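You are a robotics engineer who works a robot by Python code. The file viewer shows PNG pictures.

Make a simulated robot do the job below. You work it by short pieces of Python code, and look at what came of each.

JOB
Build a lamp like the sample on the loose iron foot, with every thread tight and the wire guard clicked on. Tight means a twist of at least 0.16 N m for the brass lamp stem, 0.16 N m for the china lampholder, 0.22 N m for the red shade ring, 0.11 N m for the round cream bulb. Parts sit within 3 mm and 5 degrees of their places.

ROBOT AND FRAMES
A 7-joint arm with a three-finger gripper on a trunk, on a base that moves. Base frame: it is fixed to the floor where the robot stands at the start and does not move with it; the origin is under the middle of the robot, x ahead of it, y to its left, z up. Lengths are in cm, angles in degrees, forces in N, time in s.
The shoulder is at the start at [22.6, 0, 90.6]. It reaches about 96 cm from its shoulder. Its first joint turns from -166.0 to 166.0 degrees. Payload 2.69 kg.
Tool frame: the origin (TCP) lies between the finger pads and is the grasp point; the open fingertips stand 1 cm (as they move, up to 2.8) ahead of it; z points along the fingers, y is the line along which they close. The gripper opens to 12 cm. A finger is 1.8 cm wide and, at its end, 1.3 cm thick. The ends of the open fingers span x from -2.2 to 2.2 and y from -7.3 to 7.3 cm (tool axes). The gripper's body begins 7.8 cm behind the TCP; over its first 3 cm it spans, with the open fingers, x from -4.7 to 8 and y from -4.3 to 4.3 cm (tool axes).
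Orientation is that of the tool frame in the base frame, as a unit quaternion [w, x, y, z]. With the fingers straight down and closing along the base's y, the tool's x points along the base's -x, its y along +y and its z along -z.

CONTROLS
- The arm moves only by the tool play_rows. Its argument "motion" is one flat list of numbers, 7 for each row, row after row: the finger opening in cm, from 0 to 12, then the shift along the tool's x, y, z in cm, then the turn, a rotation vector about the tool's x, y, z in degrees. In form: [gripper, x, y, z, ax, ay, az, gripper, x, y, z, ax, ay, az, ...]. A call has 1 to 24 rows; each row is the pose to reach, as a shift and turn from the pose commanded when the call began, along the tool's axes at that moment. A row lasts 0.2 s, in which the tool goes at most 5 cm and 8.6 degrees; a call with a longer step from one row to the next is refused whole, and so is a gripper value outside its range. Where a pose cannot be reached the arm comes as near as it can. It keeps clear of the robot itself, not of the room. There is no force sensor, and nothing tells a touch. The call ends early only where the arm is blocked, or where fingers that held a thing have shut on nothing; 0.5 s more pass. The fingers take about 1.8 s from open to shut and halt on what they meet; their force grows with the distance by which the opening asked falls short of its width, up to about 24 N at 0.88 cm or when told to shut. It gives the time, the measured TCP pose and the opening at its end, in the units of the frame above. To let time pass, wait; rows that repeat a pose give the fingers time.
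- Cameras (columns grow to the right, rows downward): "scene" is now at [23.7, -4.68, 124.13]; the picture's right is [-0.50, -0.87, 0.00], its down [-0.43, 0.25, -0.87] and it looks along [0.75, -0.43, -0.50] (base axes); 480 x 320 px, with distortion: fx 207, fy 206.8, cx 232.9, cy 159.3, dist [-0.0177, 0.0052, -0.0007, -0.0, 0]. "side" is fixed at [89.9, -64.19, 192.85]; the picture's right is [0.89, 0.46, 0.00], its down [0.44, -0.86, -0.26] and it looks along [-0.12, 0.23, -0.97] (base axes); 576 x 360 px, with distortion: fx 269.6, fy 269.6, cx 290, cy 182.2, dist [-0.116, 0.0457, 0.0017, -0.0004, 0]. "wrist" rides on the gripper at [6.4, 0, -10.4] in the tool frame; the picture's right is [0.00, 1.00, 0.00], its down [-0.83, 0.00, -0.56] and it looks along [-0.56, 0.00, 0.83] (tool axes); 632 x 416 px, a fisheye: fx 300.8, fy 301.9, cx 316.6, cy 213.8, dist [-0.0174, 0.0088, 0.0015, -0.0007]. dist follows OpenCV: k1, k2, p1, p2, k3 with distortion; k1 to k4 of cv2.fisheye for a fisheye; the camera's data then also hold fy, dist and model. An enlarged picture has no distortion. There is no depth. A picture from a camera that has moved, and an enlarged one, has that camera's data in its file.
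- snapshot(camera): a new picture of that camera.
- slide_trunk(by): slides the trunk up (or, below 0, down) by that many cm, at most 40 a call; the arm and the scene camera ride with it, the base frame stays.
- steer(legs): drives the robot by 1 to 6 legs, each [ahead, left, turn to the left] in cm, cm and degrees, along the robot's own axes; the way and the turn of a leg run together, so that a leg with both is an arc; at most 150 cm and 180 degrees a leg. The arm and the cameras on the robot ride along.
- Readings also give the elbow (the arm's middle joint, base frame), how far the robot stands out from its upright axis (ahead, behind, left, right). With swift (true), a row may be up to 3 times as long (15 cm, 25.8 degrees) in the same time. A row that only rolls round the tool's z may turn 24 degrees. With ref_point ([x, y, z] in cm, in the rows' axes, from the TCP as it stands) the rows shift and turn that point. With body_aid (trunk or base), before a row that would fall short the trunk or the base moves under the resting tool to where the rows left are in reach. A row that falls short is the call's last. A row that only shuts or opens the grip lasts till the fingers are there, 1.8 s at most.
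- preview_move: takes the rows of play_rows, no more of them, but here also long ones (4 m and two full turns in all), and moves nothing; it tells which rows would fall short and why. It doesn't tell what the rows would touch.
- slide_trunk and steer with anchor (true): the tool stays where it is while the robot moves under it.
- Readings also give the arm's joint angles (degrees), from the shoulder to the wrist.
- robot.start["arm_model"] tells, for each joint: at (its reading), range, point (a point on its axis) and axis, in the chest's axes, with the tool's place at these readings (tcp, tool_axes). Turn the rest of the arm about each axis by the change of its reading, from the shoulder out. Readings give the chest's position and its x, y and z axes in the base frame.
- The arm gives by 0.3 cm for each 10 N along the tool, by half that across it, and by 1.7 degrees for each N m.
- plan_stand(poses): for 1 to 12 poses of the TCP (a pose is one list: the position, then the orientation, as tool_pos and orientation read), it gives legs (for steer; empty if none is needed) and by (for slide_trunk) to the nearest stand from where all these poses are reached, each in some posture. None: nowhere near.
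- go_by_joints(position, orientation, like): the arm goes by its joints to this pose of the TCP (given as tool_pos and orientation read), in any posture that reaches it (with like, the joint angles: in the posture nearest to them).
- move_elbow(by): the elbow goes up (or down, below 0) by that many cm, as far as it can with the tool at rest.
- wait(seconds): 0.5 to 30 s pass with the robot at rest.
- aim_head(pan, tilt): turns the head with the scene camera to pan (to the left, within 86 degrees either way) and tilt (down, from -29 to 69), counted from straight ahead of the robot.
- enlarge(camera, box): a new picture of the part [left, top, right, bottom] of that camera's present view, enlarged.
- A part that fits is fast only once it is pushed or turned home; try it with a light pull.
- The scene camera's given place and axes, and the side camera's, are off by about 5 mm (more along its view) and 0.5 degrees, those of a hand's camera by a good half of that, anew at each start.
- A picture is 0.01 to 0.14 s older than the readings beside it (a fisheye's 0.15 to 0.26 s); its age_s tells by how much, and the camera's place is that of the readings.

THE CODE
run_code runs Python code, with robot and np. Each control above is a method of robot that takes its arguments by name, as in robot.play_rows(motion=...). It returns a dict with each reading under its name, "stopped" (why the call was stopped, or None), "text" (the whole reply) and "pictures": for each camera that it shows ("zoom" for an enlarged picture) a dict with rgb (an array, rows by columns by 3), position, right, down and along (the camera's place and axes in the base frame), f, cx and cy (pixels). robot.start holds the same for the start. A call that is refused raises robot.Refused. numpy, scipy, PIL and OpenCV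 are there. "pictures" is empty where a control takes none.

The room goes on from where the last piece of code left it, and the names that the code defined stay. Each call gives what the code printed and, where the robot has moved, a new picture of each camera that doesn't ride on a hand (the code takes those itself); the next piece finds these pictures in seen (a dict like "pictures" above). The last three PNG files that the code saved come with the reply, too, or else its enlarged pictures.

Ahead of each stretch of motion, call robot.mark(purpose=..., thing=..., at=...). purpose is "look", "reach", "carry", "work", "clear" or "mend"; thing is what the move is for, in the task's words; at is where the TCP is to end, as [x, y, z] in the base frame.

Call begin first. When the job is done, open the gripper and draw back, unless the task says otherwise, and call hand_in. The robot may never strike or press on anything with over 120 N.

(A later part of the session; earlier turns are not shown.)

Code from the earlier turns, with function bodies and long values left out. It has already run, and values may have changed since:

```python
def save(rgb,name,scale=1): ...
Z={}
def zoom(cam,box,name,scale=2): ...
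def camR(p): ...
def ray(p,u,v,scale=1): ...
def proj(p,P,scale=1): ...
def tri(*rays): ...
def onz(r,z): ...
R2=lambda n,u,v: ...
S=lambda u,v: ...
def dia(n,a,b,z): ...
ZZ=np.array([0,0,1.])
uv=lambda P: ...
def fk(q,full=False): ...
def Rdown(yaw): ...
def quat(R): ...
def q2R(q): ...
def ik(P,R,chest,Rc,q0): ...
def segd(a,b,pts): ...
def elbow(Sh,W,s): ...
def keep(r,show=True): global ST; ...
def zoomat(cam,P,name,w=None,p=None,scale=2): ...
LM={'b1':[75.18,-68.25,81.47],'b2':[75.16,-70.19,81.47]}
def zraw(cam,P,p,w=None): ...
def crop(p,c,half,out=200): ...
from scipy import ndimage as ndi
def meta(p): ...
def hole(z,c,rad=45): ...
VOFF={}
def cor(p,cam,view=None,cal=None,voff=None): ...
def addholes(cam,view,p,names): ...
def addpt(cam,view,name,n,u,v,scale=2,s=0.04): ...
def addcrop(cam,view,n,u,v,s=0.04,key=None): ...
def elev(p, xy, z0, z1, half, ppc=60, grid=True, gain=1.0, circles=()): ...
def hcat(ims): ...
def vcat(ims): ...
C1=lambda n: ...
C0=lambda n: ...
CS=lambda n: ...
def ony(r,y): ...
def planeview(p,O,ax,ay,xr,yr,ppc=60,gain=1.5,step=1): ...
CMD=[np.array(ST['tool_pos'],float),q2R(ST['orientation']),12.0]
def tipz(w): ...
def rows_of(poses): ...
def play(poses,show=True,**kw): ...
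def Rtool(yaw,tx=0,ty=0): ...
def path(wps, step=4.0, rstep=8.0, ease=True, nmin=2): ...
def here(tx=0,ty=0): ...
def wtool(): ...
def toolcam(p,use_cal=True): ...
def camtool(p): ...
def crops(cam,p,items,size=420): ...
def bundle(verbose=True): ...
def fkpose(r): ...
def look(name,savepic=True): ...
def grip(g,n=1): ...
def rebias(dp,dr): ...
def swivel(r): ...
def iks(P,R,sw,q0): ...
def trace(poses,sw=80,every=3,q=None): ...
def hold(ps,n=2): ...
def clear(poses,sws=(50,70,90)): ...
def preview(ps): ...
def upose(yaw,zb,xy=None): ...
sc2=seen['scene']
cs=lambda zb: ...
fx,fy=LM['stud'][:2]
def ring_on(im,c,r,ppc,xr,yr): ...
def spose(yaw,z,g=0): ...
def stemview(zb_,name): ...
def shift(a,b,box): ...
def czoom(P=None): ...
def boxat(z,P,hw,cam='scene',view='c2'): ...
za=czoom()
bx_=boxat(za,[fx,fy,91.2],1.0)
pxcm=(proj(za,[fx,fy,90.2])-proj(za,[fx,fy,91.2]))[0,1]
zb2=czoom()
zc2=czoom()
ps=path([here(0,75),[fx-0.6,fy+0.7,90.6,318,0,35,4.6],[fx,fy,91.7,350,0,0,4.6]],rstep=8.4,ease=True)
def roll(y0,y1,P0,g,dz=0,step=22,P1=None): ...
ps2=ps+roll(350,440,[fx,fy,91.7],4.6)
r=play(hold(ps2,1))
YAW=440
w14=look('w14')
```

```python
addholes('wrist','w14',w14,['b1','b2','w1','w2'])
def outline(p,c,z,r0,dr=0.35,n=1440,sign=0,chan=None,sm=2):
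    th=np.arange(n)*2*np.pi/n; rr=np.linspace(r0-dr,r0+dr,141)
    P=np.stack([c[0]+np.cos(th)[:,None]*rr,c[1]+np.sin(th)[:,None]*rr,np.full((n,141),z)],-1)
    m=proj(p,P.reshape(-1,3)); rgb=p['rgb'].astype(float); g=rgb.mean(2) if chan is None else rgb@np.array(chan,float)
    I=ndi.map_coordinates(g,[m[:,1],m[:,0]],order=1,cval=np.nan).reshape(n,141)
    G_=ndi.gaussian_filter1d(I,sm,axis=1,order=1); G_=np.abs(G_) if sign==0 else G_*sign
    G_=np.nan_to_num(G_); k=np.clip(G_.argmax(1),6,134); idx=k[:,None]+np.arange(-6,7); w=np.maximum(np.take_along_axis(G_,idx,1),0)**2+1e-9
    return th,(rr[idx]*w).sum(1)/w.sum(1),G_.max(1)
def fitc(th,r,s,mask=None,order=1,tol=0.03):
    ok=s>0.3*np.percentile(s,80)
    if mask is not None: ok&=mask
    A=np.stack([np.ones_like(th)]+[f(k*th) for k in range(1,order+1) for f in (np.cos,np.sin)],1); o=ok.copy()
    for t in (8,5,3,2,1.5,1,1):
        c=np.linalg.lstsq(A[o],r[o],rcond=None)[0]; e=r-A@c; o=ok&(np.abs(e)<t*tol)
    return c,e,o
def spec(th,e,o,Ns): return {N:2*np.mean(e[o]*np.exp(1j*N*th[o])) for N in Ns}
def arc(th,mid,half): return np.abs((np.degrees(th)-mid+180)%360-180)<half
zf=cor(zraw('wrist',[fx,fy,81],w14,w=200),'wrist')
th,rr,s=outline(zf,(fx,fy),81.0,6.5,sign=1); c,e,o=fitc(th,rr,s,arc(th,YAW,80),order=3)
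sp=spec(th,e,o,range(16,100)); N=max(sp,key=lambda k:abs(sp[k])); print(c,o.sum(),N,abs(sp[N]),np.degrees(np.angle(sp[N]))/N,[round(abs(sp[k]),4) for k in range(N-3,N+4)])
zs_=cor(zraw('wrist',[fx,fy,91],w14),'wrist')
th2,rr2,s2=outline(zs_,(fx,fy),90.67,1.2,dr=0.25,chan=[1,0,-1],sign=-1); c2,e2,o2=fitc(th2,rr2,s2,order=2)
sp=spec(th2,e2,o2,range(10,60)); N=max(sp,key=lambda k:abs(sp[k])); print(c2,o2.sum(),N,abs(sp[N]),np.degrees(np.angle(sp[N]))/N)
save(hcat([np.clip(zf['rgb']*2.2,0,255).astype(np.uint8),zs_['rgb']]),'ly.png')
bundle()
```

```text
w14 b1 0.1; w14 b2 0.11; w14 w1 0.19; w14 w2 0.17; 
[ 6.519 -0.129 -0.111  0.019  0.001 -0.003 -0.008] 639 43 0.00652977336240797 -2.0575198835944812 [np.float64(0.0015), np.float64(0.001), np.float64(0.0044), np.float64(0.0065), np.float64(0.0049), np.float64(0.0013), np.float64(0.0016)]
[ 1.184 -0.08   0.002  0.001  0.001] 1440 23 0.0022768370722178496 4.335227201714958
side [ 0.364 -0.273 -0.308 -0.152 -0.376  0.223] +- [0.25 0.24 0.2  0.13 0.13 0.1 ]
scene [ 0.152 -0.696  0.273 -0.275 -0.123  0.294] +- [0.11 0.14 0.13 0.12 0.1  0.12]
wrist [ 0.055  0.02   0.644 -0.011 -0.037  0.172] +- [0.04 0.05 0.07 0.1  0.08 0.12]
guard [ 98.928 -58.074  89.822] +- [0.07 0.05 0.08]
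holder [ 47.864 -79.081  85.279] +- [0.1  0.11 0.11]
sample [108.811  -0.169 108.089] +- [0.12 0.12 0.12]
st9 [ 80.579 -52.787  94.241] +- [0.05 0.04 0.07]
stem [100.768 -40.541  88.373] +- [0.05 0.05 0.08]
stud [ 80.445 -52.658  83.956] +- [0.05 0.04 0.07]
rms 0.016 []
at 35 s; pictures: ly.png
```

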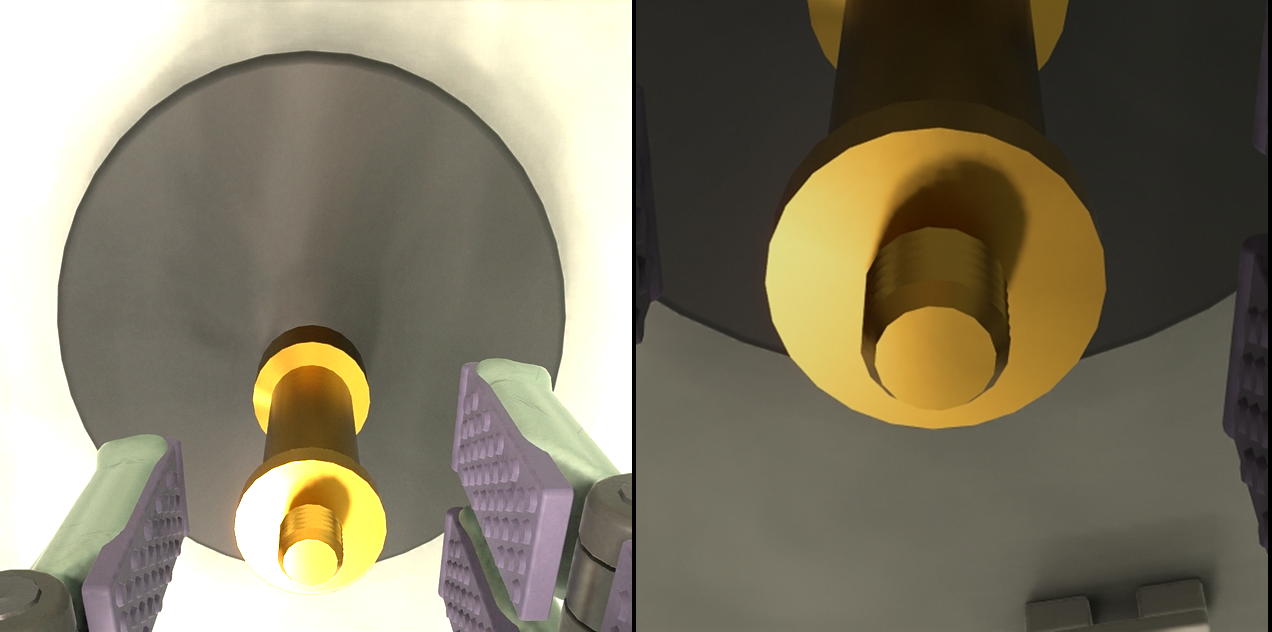

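```python
print(VOFF['w14'])
def footphase(w,view=None,Ns=(42,43,44)):
    zf=cor(zraw('wrist',[fx,fy,81],w,w=int(np.clip(200*20/(w['position'][2]-81),110,220))),'wrist',view)
    th,rr,s=outline(zf,(fx,fy),81.0,6.5,sign=1); c,e,o=fitc(th,rr,s,arc(th,YAW,100),order=4)
    c1,_,_=fitc(th,rr,s,arc(th,YAW,100),order=1)
    sp=spec(th,e,o,Ns); print('foot',c1.round(3),o.sum(),{N:(round(float(abs(v)),4),round(float(np.degrees(np.angle(v))/N),2)) for N,v in sp.items()})
def stemphase(w,z,view=None):
    zs_=cor(zraw('wrist',[fx,fy,z+.3],w),'wrist',view)
    th,rr,s=outline(zs_,(fx,fy),z,1.2,dr=0.3,chan=[1,0,-1],sign=-1); c,e,o=fitc(th,rr,s,order=2,tol=0.015)
    sp=spec(th,e,o,(23,)); print('flange',c.round(3),o.sum(),{N:(round(float(abs(v)),4),round(float(np.degrees(np.angle(v))/N),2)) for N,v in sp.items()}); return zs_
footphase(w14,'w14'); stemphase(w14,90.69,'w14')
AX=np.array([80.40,-52.64])
robot.mark(purpose='work',thing='brass lamp stem',at=[80.4,-52.64,91.3])
P=np.r_[AX,91.7]
play([(P,Rdown(447),4.0),(P,Rdown(468),3.2),(P,Rdown(468),0)]+[(P,Rdown(468),0)]*3); YAW=468
w15=look('w15'); footphase(w15); z=stemphase(w15,90.69); save(z['rgb'],'ly.png')
```

```text
[-0.004 -0.03  -0.032  0.024 -0.022  0.057]
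foot [ 6.551 -0.119 -0.045] 794 {42: (0.0014, -2.86), 43: (0.0054, -2.2), 44: (0.0062, -0.38)}
flange [ 1.183 -0.071  0.11  -0.002 -0.003] 1440 {23: (0.0018, 6.56)}
t 37.1 pos [80.49, -52.67, 91.6] err [ 0.09 -0.03 -0.1 ] rot err [ 0.09 -0.07  0.14] open 2.27 J [-61.5, 110.7, 83.7, 115.1, 68.7, 86.7, -162.1] elbow [56.35, -25.45, 116.05] chest z 102.9 
w15 cam [ 0.01  0.01 -0.06] [-0.02 -0.02  0.1 ] | fk [-0.01 -0.02 -0.02] [ 0.01 -0.07  0.12]
foot [ 6.539 -0.044  0.039] 799 {42: (0.0015, -2.22), 43: (0.0027, -3.57), 44: (0.0065, -1.07)}
flange [ 1.174 -0.067  0.194 -0.009 -0.005] 1330 {23: (0.0005, -0.85)}
at 37 s; pictures: scene, side, w15.png, ly.png
```

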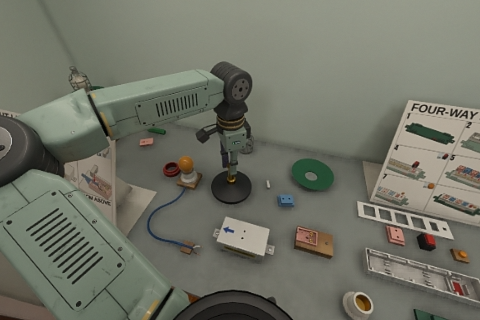

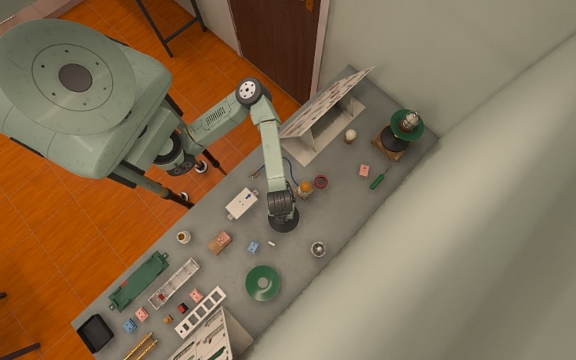

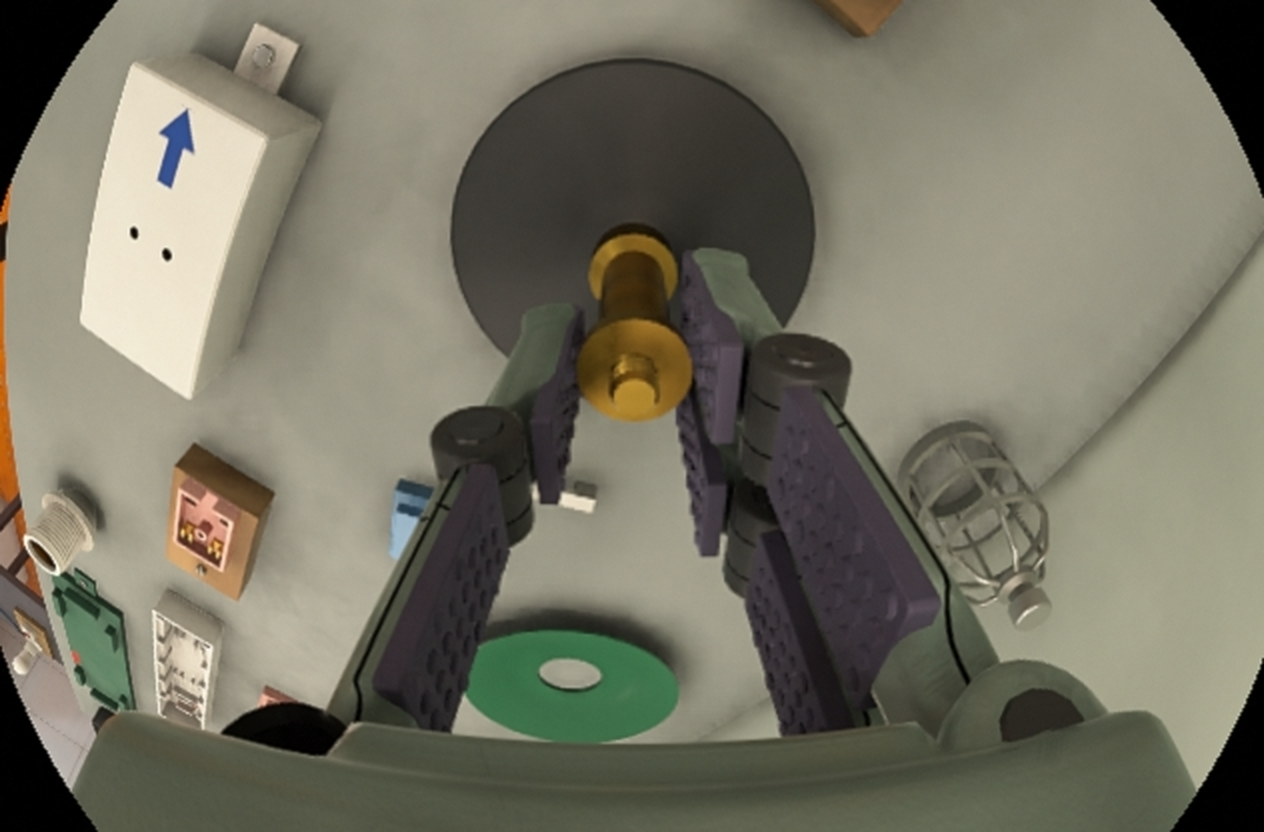

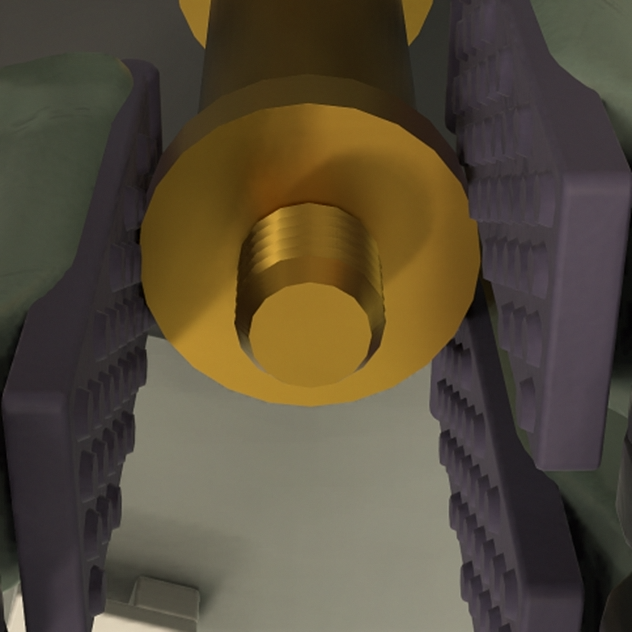

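```python
def polyfit_(p,c,z,r0,N,dr=0.3,mask=None,tol=0.02,order=2,**kw):
    c=np.array(c[:2],float)
    for i in range(3):
        th,rr,s=outline(p,c,z,r0,dr=dr if i==0 else min(dr,0.15+0.02*r0),**kw); m=None if mask is None else mask(th)
        k,e,o=fitc(th,rr,s,m,order=1,tol=tol*1.5); c=c+k[1:3]; r0=k[0]
    k2,e,o=fitc(th,rr,s,m,order=order,tol=tol)
    Ns=[N] if np.isscalar(N) else N; sp=spec(th,e,o,Ns); N=max(sp,key=lambda a:abs(sp[a]))
    return dict(c=c.round(3),r=round(float(r0),3),n=int(o.sum()),N=N,amp=round(float(abs(sp[N])),4),ph=round(float(np.degrees(np.angle(sp[N]))/N),2))
def footphase(w,view=None):
    zf=cor(zraw('wrist',[fx,fy,81],w,w=int(np.clip(200*20/(w['position'][2]-81),110,220))),'wrist',view)
    d=polyfit_(zf,(fx,fy),81.0,6.53,44,mask=lambda th:arc(th,YAW,100),order=4,sign=1); print('foot',d); return d
def stemtool(w,zt=1.0):
    z=zraw('wrist',CMD[0]-ZZ*0.7,w); t=toolcam(z)
    d=polyfit_(t,(0,0),zt,1.19,24,chan=[1,0,-1],sign=-1,tol=0.012); print('flange in tool',d); return z
footphase(w15); z15=stemtool(w15); zc15=czoom()
try: r=play(hold(roll(468,300,P,0,dz=-0.12),1))
except robot.Refused as e: print(e)
else:
    YAW=300; w16=look('w16'); footphase(w16); z16=stemtool(w16); zc16=czoom(); save(hcat([z15['rgb'],z16['rgb']]),'lm.png')
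    save(hcat([elev(cor(z,'scene','c2'),(fx,fy),80,87,2.5,ppc=100,gain=2.5,circles=cs(83.19)[:2]) for z in (zc15,zc16)]),'ly.png')
```

```text
foot {'c': array([ 80.413, -52.576]), 'r': 6.54, 'n': 799, 'N': 44, 'amp': 0.0067, 'ph': -1.22}
flange in tool {'c': array([0.181, 0.049]), 'r': 1.188, 'n': 1321, 'N': 24, 'amp': 0.0041, 'ph': -0.64}
t 39.1 pos [80.53, -52.38, 91.69] err [0.13 0.26 0.11] rot err [-0.06 -0.1  -0.  ] open 2.27 J [-59.8, 99.7, 77.3, 115.2, 75.8, 96.9, 2.8] elbow [58.29, -24.49, 110.0] chest z 102.92 
w16 cam [ 0.06  0.1  -0.01] [-0.04 -0.19 -0.01] | fk [ 0.02  0.05 -0.02] [-0.17 -0.21 -0.  ]
foot {'c': array([ 80.464, -52.609]), 'r': 6.536, 'n': 799, 'N': 44, 'amp': 0.0067, 'ph': -1.14}
flange in tool {'c': array([0.195, 0.055]), 'r': 1.187, 'n': 1091, 'N': 24, 'amp': 0.004, 'ph': -0.63}
at 39 s; pictures: scene, side, w16.png, lm.png, ly.png
```

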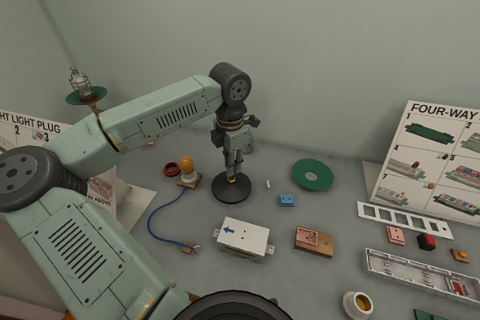

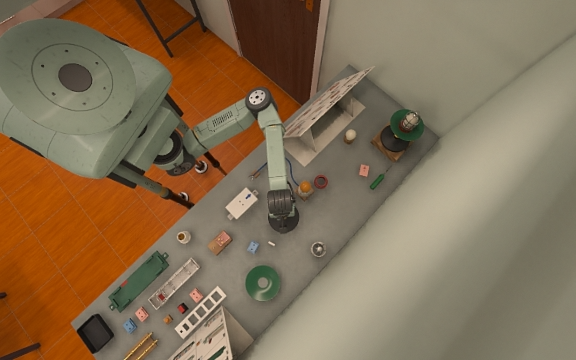

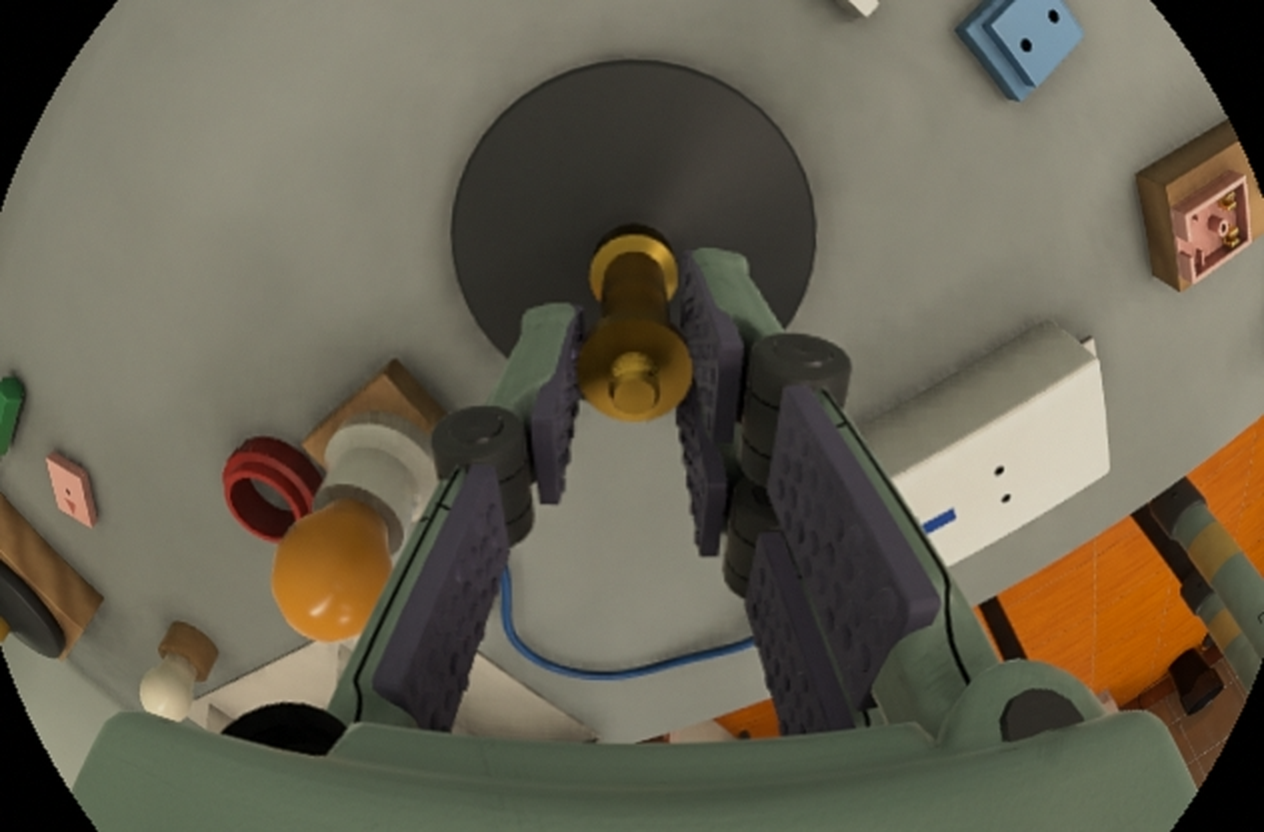

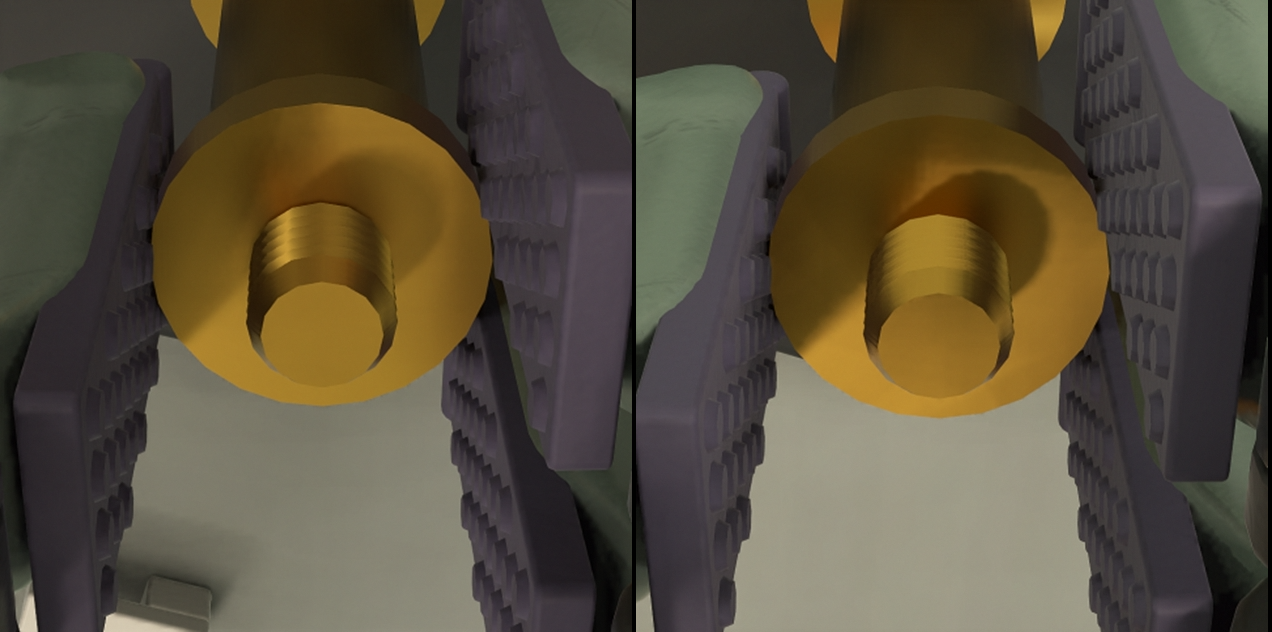

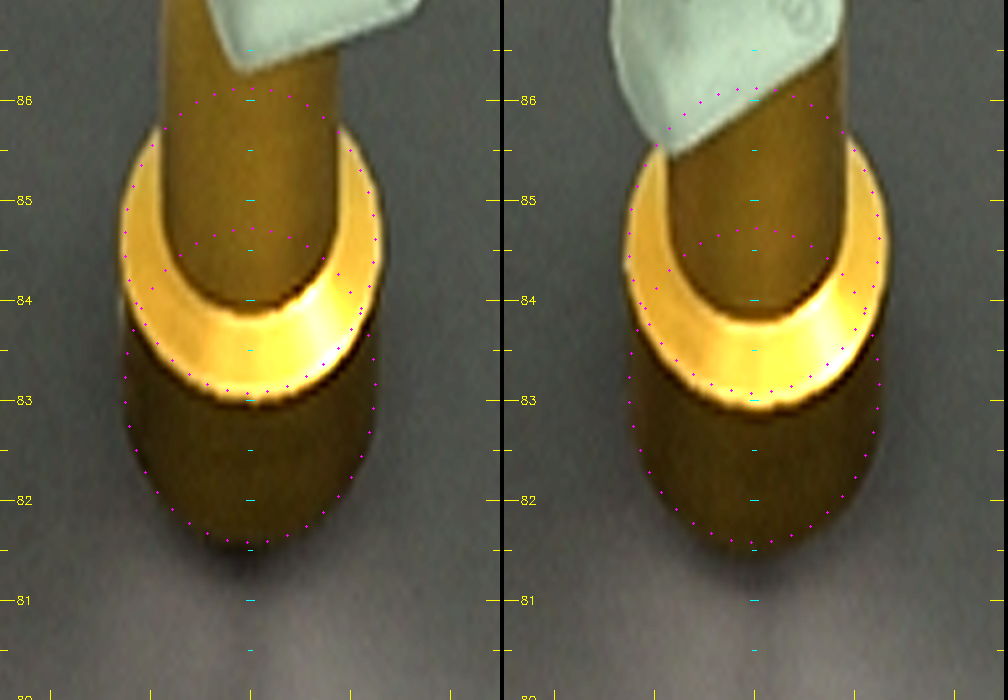

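```python
addholes('wrist','w16',w16,['b1','b2','w1','w2','p0'])
Z['bulb16']=zraw('wrist',[90.3,-8,84],w16); Z['ring16']=zraw('wrist',LM['ring'],w16)
bundle()
r=play(hold(roll(300,136,CMD[0],0,dz=-0.04),1)); YAW=136
w17=look('w17',False); footphase(w17); z17=stemtool(w17); zc17=czoom()
bb=boxat(zc15,[fx,fy,83.6],1.1); print(shift(zc15,zc16,bb)/11.5,shift(zc15,zc17,bb)/11.5,(proj(zc15,[fx,fy,83])-proj(zc15,[fx,fy,84])))
save(hcat([elev(cor(z,'scene','c2'),(fx,fy),80,87,2.5,ppc=100,gain=2.5,circles=cs(83.19)[:2]) for z in (zc15,zc17)]),'ly.png')
save(Z['bulb16']['rgb'],'lm.png')
```

```text
w16 w1 none
w16 w2 none
w16 p0 none

side [ 0.365 -0.274 -0.31  -0.151 -0.376  0.223] +- [0.25 0.24 0.2  0.13 0.13 0.1 ]
scene [ 0.151 -0.695  0.271 -0.275 -0.124  0.293] +- [0.11 0.14 0.13 0.12 0.1  0.12]
wrist [ 0.054  0.024  0.643 -0.008 -0.036  0.172] +- [0.04 0.05 0.07 0.1  0.08 0.12]
guard [ 98.928 -58.073  89.823] +- [0.07 0.05 0.08]
holder [ 47.864 -79.08   85.28 ] +- [0.1  0.11 0.11]
sample [108.811  -0.166 108.09 ] +- [0.12 0.12 0.12]
st9 [ 80.579 -52.786  94.241] +- [0.05 0.04 0.07]
stem [100.768 -40.54   88.373] +- [0.05 0.05 0.08]
stud [ 80.444 -52.657  83.957] +- [0.05 0.04 0.07]
rms 0.016 []
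t 41.2 pos [80.53, -52.63, 91.65] err [0.13 0.01 0.11] rot err [-0.32  0.13 -0.16] open 2.27 J [-58.6, 95.9, 75.1, 115.0, 78.0, 100.8, 166.0] elbow [58.91, -24.5, 107.56] chest z 102.94 
w17 cam [ 0.16 -0.04  0.03] [-0.16  0.01 -0.12] | fk [ 0.01 -0.06 -0.03] [-0.14  0.1  -0.17]
foot {'c': array([ 80.574, -52.624]), 'r': 6.561, 'n': 799, 'N': 44, 'amp': 0.0068, 'ph': -3.82}
flange in tool {'c': array([0.182, 0.056]), 'r': 1.188, 'n': 1374, 'N': 24, 'amp': 0.0041, 'ph': -0.63}
[0.039 0.109] [-0.003  0.178] [[ 0.118 12.134]]
at 41 s; pictures: scene, side, ly.png, lm.png
```

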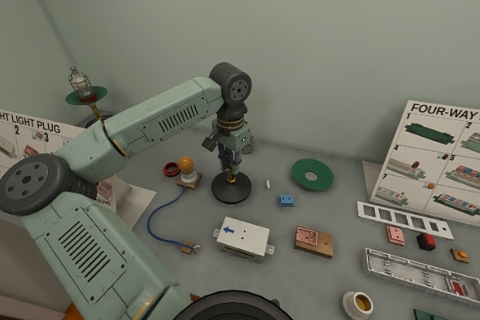

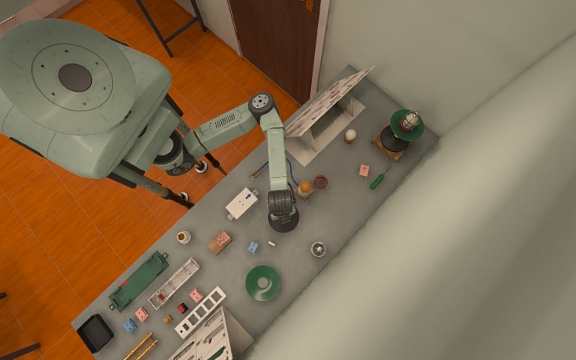

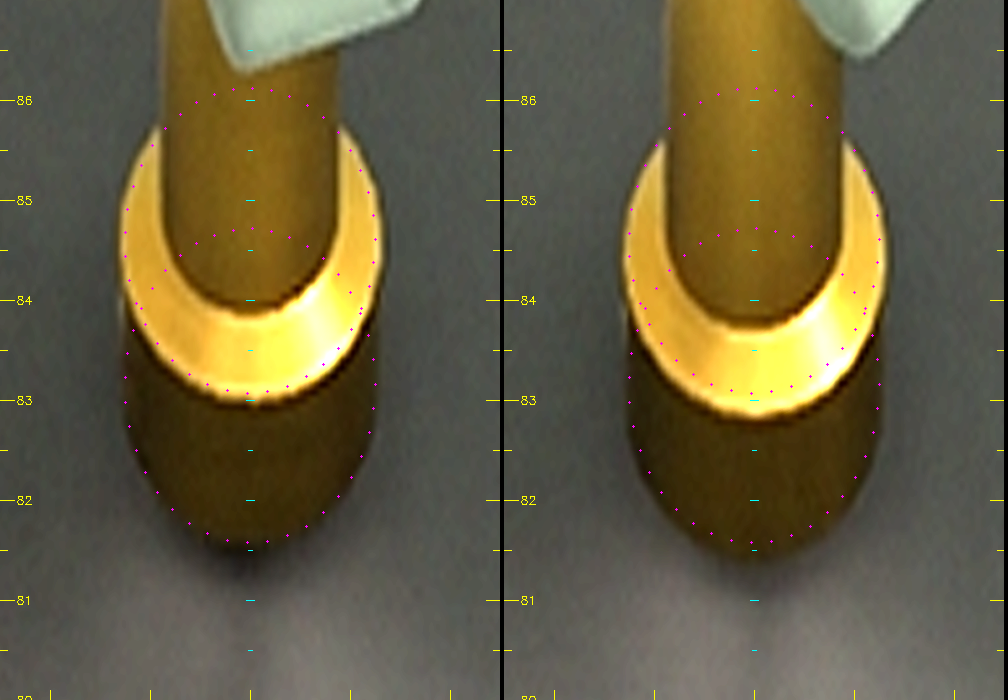

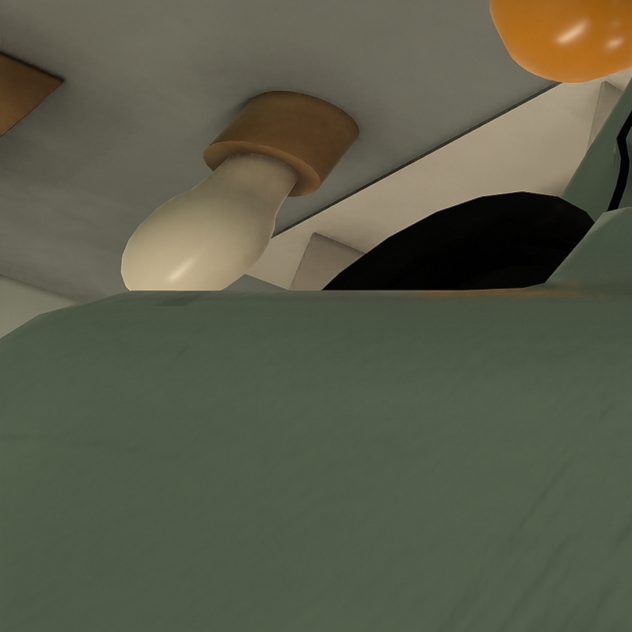

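```python
for z in (za,zc15,zc16,zc17):
    p=cor(z,'scene','c2')
    print(z['position'],polyfit_(p,(fx,fy),81.3,6.5,44,mask=lambda th:arc(th,70,35)|arc(th,-70,35),order=1,sign=1))
for z in (zc15,zc16,zc17):
    p=cor(z,'scene','c2'); print(polyfit_(p,(fx,fy),84.5,1.3,24,mask=lambda th:arc(th,180,115),order=1,chan=[1,0,-1],sign=-1))
p=C1('c1_stem'); print('stem on table',LM['stem'],polyfit_(p,LM['stem'],LM['stem'][2]-8.5+1.45,1.3,24,mask=lambda th:arc(th,190,115),order=1,chan=[1,0,-1],sign=-1))
sm=tri(ray(C1('c1_sample'),250,47,2),ray(CS('s_sample'),728,156,2))[0]; print(sm)
zw=zraw('wrist',[fx,fy,83],w17,w=110)
save(hcat([elev(C1('c1_sampleB'),LM['sample'],81,91,7.5,ppc=50,gain=2.5,circles=[(6.5,85.4),(1.3,86.85),(1.3,88.3)]),np.clip(zw['rgb']*2.,0,255).astype(np.uint8)]),'ly.png')
save(hcat([elev(C0('c_foot'),LM['stud'],75,86,7.5,ppc=70,gain=2.5,circles=[(6.5,81.4),(6.5,79.87),(.5,82.85),(1.3,82.85)])]),'lm.png')
```

```text
[ 38.94 -53.28 134.14] {'c': array([ 80.454, -52.629]), 'r': 6.488, 'n': 314, 'N': 44, 'amp': 0.004, 'ph': -0.81}
[ 38.93 -53.27 134.13] {'c': array([ 80.459, -52.608]), 'r': 6.489, 'n': 492, 'N': 44, 'amp': 0.0033, 'ph': -1.43}
[ 38.91 -53.26 134.16] {'c': array([ 80.467, -52.627]), 'r': 6.482, 'n': 506, 'N': 44, 'amp': 0.004, 'ph': -1.06}
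[ 38.9  -53.27 134.17] {'c': array([ 80.452, -52.609]), 'r': 6.488, 'n': 469, 'N': 44, 'amp': 0.0036, 'ph': -2.26}
{'c': array([ 80.55, -52.62]), 'r': 1.305, 'n': 791, 'N': 24, 'amp': 0.0014, 'ph': 1.52}
{'c': array([ 80.491, -52.642]), 'r': 1.307, 'n': 796, 'N': 24, 'amp': 0.0027, 'ph': 1.79}
{'c': array([ 80.429, -52.62 ]), 'r': 1.304, 'n': 858, 'N': 24, 'amp': 0.0012, 'ph': 4.32}
stem on table [100.768 -40.54   88.373] {'c': array([100.794, -40.469]), 'r': 1.301, 'n': 430, 'N': 24, 'amp': 0.003, 'ph': 4.86}
[108.825  -0.139 108.02 ]
at 41 s; pictures: ly.png, lm.png
```

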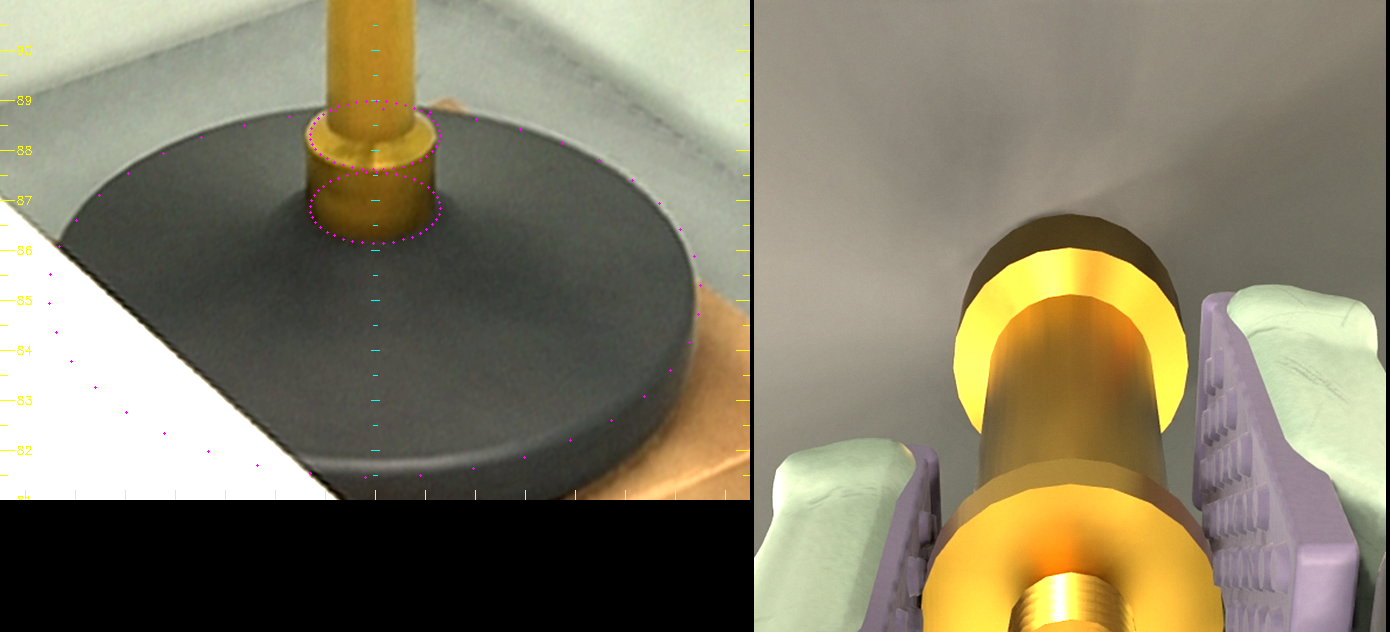

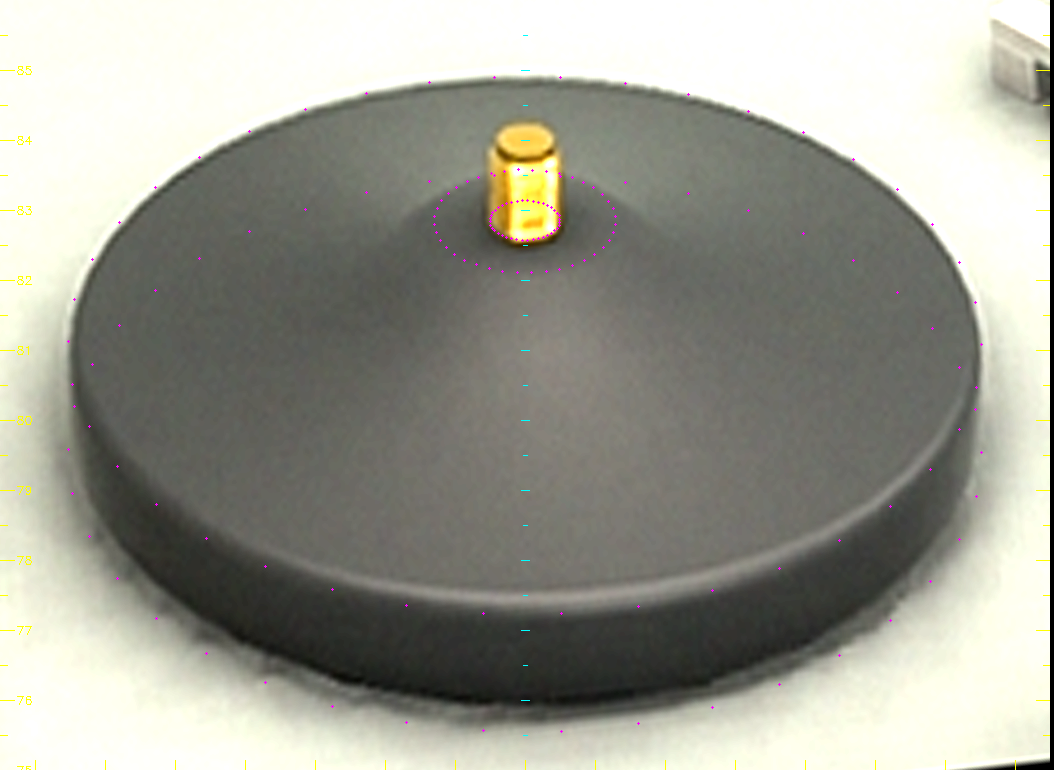

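```python
AX=np.array([80.43,-52.63])
def rolle(y0,y1,P0,g,dz=0,step=23,P1=None):
    n=1
    while True:
        w=np.minimum(1,np.minimum((np.arange(n)+1)/1.6,(n-np.arange(n))/2.0))
        if w.max()/w.sum()*abs(y1-y0)<=step: break
        n+=1
    t=np.cumsum(w)/w.sum(); P0=np.array(P0,float); P1=P0+ZZ*dz if P1 is None else np.array(P1)
    return [(P0+(P1-P0)*a,Rdown(y0+(y1-y0)*a),g) for a in t]
def stroke(yback,yend,z,pitch,gopen,gshut=0,step=23,nh=0):
    global YAW
    P1=np.r_[AX,z]
    play([(CMD[0].copy(),CMD[1],gopen)]+rolle(YAW,yback,CMD[0],gopen,P1=P1)+[(P1,Rdown(yback),gshut)])
    r=play(hold(rolle(yback,yend,P1,gshut,dz=-pitch*(yback-yend)/360,step=step),nh)); YAW=yend; return r
def footdiff(a,b):
    out=[]
    for z in (a,b):
        p=cor(z,'scene','c2'); th,rr,s=outline(p,(fx,fy),81.3,6.5,dr=0.25,sign=1); c,e,o=fitc(th,rr,s,arc(th,0,95),order=2,tol=0.025); out.append((e,o))
    o=out[0][1]&out[1][1]; v=[spec(th,e,o,[44])[44] for e,_ in out]
    print('foot facets',o.sum(),[(round(float(abs(x)),4),round(float(np.degrees(np.angle(x))/44),2)) for x in v])
def stemz(z):
    d=polyfit_(cor(z,'scene','c2'),(fx,fy),84.5,1.3,24,mask=lambda th:arc(th,180,115),order=1,chan=[1,0,-1],sign=-1)
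    f=polyfit_(cor(z,'scene','c2'),(fx,fy),81.3,6.5,44,mask=lambda th:arc(th,70,35)|arc(th,-70,35),order=1,sign=1)
    print('foot centre',f['c'],'stem bottom z',round(84.5-1.45+(d['c'][0]-f['c'][0])*1.195,3))
stemz(zc17)
stroke(470,134,91.5,0.15,3.7,nh=3)
w18=look('w18',False); footphase(w18); z18=stemtool(w18); zc18=czoom(); stemz(zc18); footdiff(zc15,zc17); footdiff(zc17,zc18)
```

```text
foot centre [ 80.452 -52.609] stem bottom z 83.023
t 45.9 pos [80.37, -52.6, 91.52] err [-0.06  0.03  0.02] rot err [ 0.09 -0.07  0.2 ] open 2.26 J [-61.7, 114.0, 86.1, 115.3, 66.7, 83.3, -162.9] elbow [56.14, -26.22, 118.24] chest z 102.93 
t 49.8 pos [80.34, -52.69, 91.34] err [-0.09 -0.06 -0.02] rot err [-0.06  0.15  0.1 ] open 2.26 J [-58.4, 94.8, 74.7, 115.2, 78.8, 101.6, 167.6] elbow [59.09, -24.34, 106.8] chest z 102.92 
w18 cam [0.14 0.01 0.06] [-0.19  0.06 -0.05] | fk [-0.03 -0.08 -0.09] [-0.14  0.09 -0.04]
foot {'c': array([ 80.619, -52.633]), 'r': 6.589, 'n': 799, 'N': 44, 'amp': 0.0068, 'ph': -1.34}
flange in tool {'c': array([0.092, 0.068]), 'r': 1.199, 'n': 1372, 'N': 24, 'amp': 0.0039, 'ph': 3.21}
foot centre [ 80.466 -52.61 ] stem bottom z 82.878
foot facets 593 [(0.0053, -0.93), (0.0051, -1.31)]
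foot facets 580 [(0.0052, -1.28), (0.0049, -1.24)]
at 50 s; pictures: scene, side, 244_zoom.png, 245_zoom.png, 246_zoom.png
```

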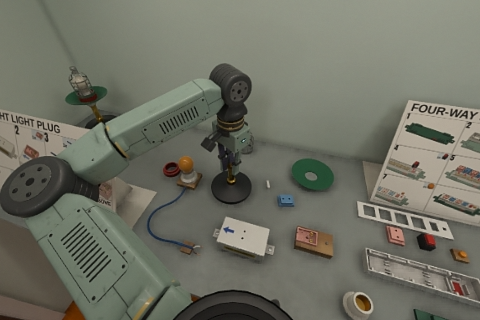

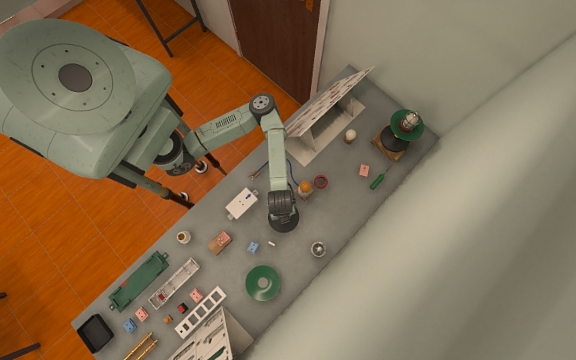

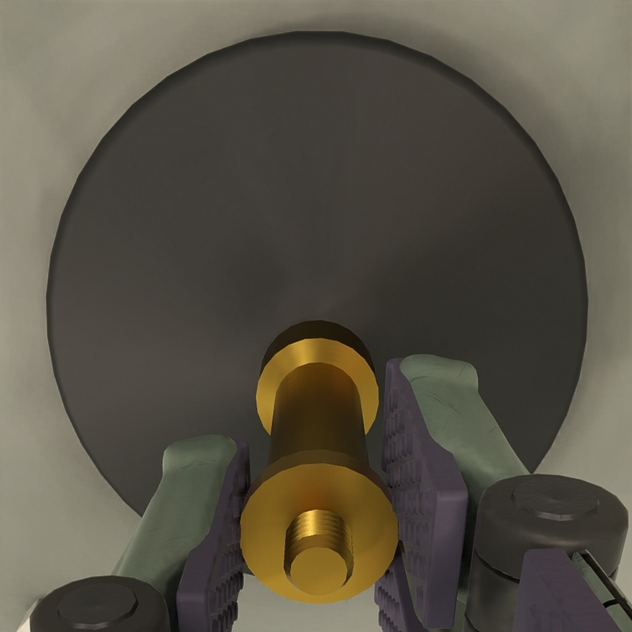

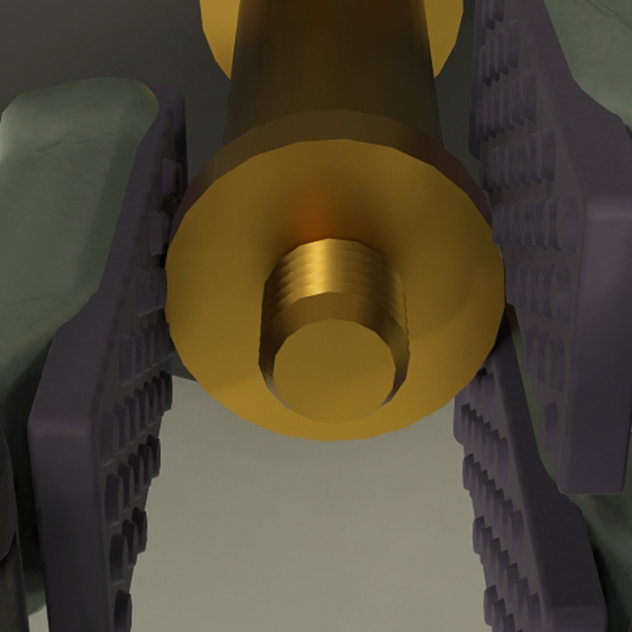

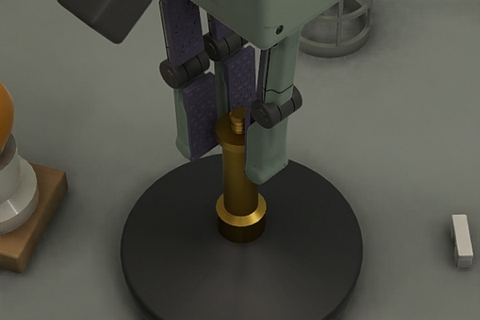

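```python
stroke(314,244,91.35,0.1,3.7,step=15,nh=3)
w19=look('w19',False); footphase(w19); z19=stemtool(w19); zc19=czoom(); stemz(zc19); footdiff(zc18,zc19); save(zc19['rgb'],'ly.png')
```

```text
t 53.6 pos [80.55, -52.57, 91.28] err [ 0.12  0.06 -0.07] rot err [ 0.06 -0.15  0.1 ] open 2.26 J [-61.3, 109.5, 83.5, 115.2, 69.7, 87.3, -8.5] elbow [56.79, -25.48, 115.04] chest z 103.03 
t 55.5 pos [80.51, -52.62, 91.25] err [ 0.08  0.01 -0.08] rot err [-0.04 -0.16  0.11] open 2.26 J [-60.1, 101.8, 79.0, 115.3, 74.6, 94.6, 59.1] elbow [58.03, -24.33, 111.33] chest z 103.03 
w19 cam [-0.06 -0.04 -0.12] [0.01 0.04 0.19] | fk [-0.01  0.02  0.05] [-0.06 -0.04  0.09]
foot {'c': array([ 80.309, -52.604]), 'r': 6.542, 'n': 799, 'N': 44, 'amp': 0.0066, 'ph': -1.2}
flange in tool {'c': array([0.014, 0.075]), 'r': 1.201, 'n': 1224, 'N': 24, 'amp': 0.0039, 'ph': 3.49}
foot centre [ 80.452 -52.619] stem bottom z 82.853
foot facets 519 [(0.0043, -1.24), (0.0046, -1.4)]
at 56 s; pictures: scene, side, ly.png
```

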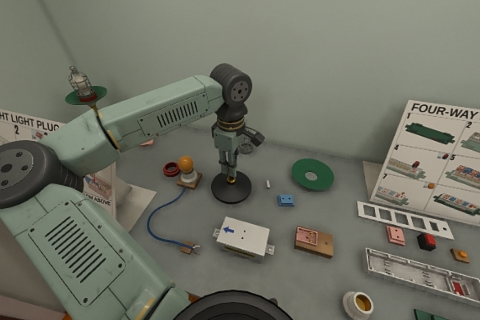

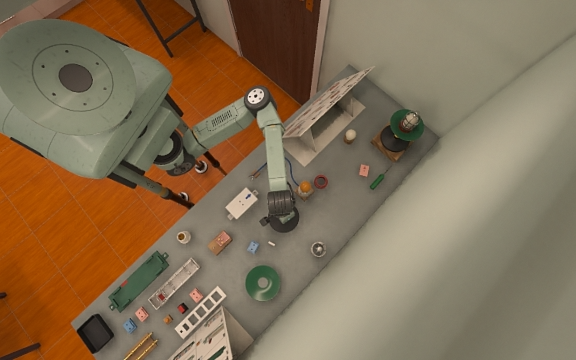

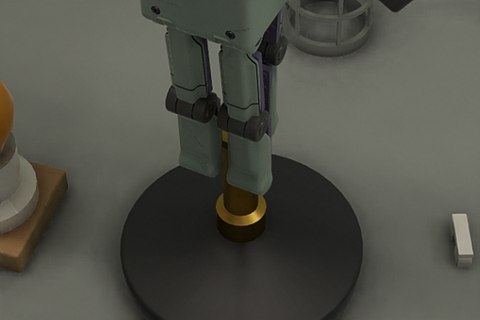

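```python
def turn(by,g=0,dz=0,step=15,nh=3):
    global YAW
    r=play(hold(rolle(YAW,YAW-by,CMD[0],g,dz=dz,step=step),nh)); YAW-=by; return r
turn(52,dz=-0.02)
w20=look('w20',False); footphase(w20); z20=stemtool(w20); zc20=czoom(); stemz(zc20); footdiff(zc19,zc20); save(zc20['rgb'],'ly.png')
```

```text
t 57.6 pos [80.39, -52.66, 91.29] err [-0.04 -0.03 -0.02] rot err [ 0.01 -0.11 -0.18] open 2.26 J [-59.1, 97.3, 76.2, 115.4, 77.4, 99.1, 110.2] elbow [58.83, -24.75, 108.19] chest z 103.03 
w20 cam [-0.05  0.04 -0.04] [-0.08  0.04 -0.13] | fk [-0.04  0.    0.08] [-0.03 -0.07 -0.23]
foot {'c': array([ 80.412, -52.523]), 'r': 6.564, 'n': 799, 'N': 44, 'amp': 0.0067, 'ph': -1.21}
flange in tool {'c': array([0.018, 0.076]), 'r': 1.2, 'n': 1369, 'N': 24, 'amp': 0.004, 'ph': 3.38}
foot centre [ 80.457 -52.611] stem bottom z 82.836
foot facets 527 [(0.0043, -1.37), (0.0047, -1.16)]
at 58 s; pictures: scene, side, ly.png
```

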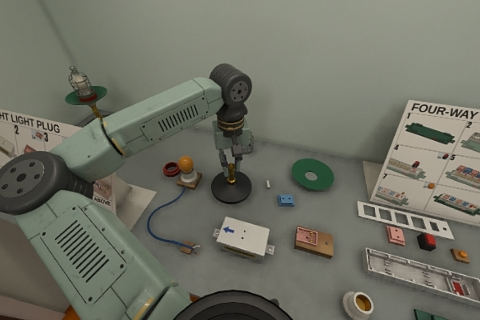

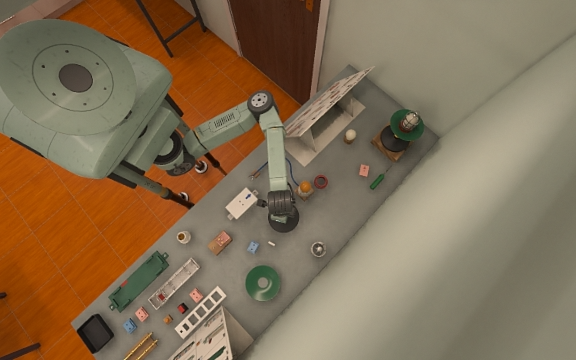

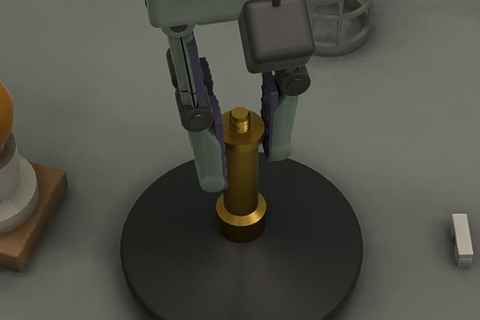

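```python
turn(59,dz=-0.03)
w21=look('w21',False); footphase(w21); z21=stemtool(w21); zc21=czoom(); stemz(zc21); footdiff(zc20,zc21); save(zc21['rgb'],'ly.png')
```

```text
t 59.3 pos [80.52, -52.69, 91.36] err [ 0.09 -0.06  0.08] rot err [0.05 0.11 0.08] open 2.26 J [-58.7, 95.7, 75.3, 115.3, 78.3, 100.8, 168.7] elbow [58.81, -24.38, 107.59] chest z 103.08 
w21 cam [-0.01  0.02  0.03] [0.11 0.1  0.13] | fk [-0.07  0.07  0.12] [0.03 0.12 0.02]
foot {'c': array([ 80.507, -52.61 ]), 'r': 6.585, 'n': 799, 'N': 44, 'amp': 0.0067, 'ph': -1.24}
flange in tool {'c': array([0.031, 0.072]), 'r': 1.199, 'n': 1368, 'N': 24, 'amp': 0.004, 'ph': 3.31}
foot centre [ 80.46  -52.607] stem bottom z 82.812
foot facets 539 [(0.0048, -1.25), (0.0049, -1.39)]
at 59 s; pictures: scene, side, ly.png
```

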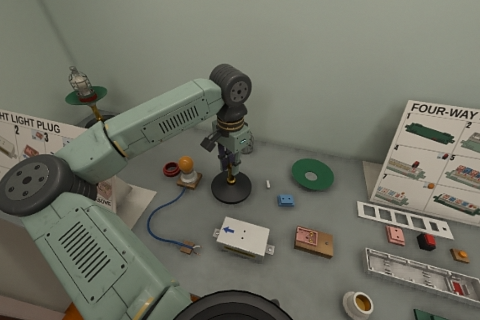

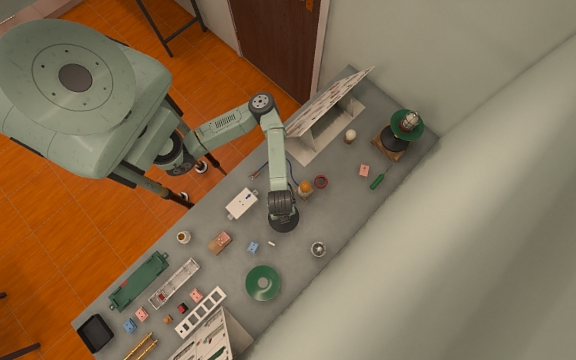

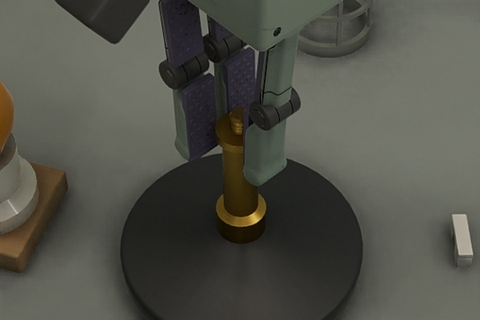

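```python
stroke(373,288,91.3,0.1,3.7,step=15,nh=3)
w22=look('w22',False); footphase(w22); z22=stemtool(w22); zc22=czoom(); stemz(zc22); footdiff(zc21,zc22); save(zc22['rgb'],'ly.png')
```

```text
t 63.7 pos [80.4, -52.6, 91.46] err [-0.03  0.03  0.16] rot err [ 0.24 -0.09  0.1 ] open 2.29 J [-61.0, 107.8, 82.5, 115.3, 70.9, 89.2, -68.2] elbow [57.22, -24.97, 114.5] chest z 103.08 
t 65.8 pos [80.5, -52.43, 91.37] err [0.07 0.2  0.09] rot err [ 0.09 -0.07  0.3 ] open 2.29 J [-59.6, 99.6, 77.6, 115.3, 76.1, 97.0, 14.3] elbow [58.27, -24.56, 109.85] chest z 103.08 
w22 cam [-0.03  0.14  0.04] [ 0.12 -0.07  0.29] | fk [-0.    0.11  0.19] [ 0.16 -0.09  0.29]
foot {'c': array([ 80.342, -52.532]), 'r': 6.558, 'n': 799, 'N': 44, 'amp': 0.0068, 'ph': -1.29}
flange in tool {'c': array([0.182, 0.08 ]), 'r': 1.187, 'n': 1377, 'N': 24, 'amp': 0.0041, 'ph': 3.07}
foot centre [ 80.475 -52.62 ] stem bottom z 82.76
foot facets 526 [(0.0048, -1.49), (0.0049, -1.15)]
at 66 s; pictures: scene, side, ly.png
```

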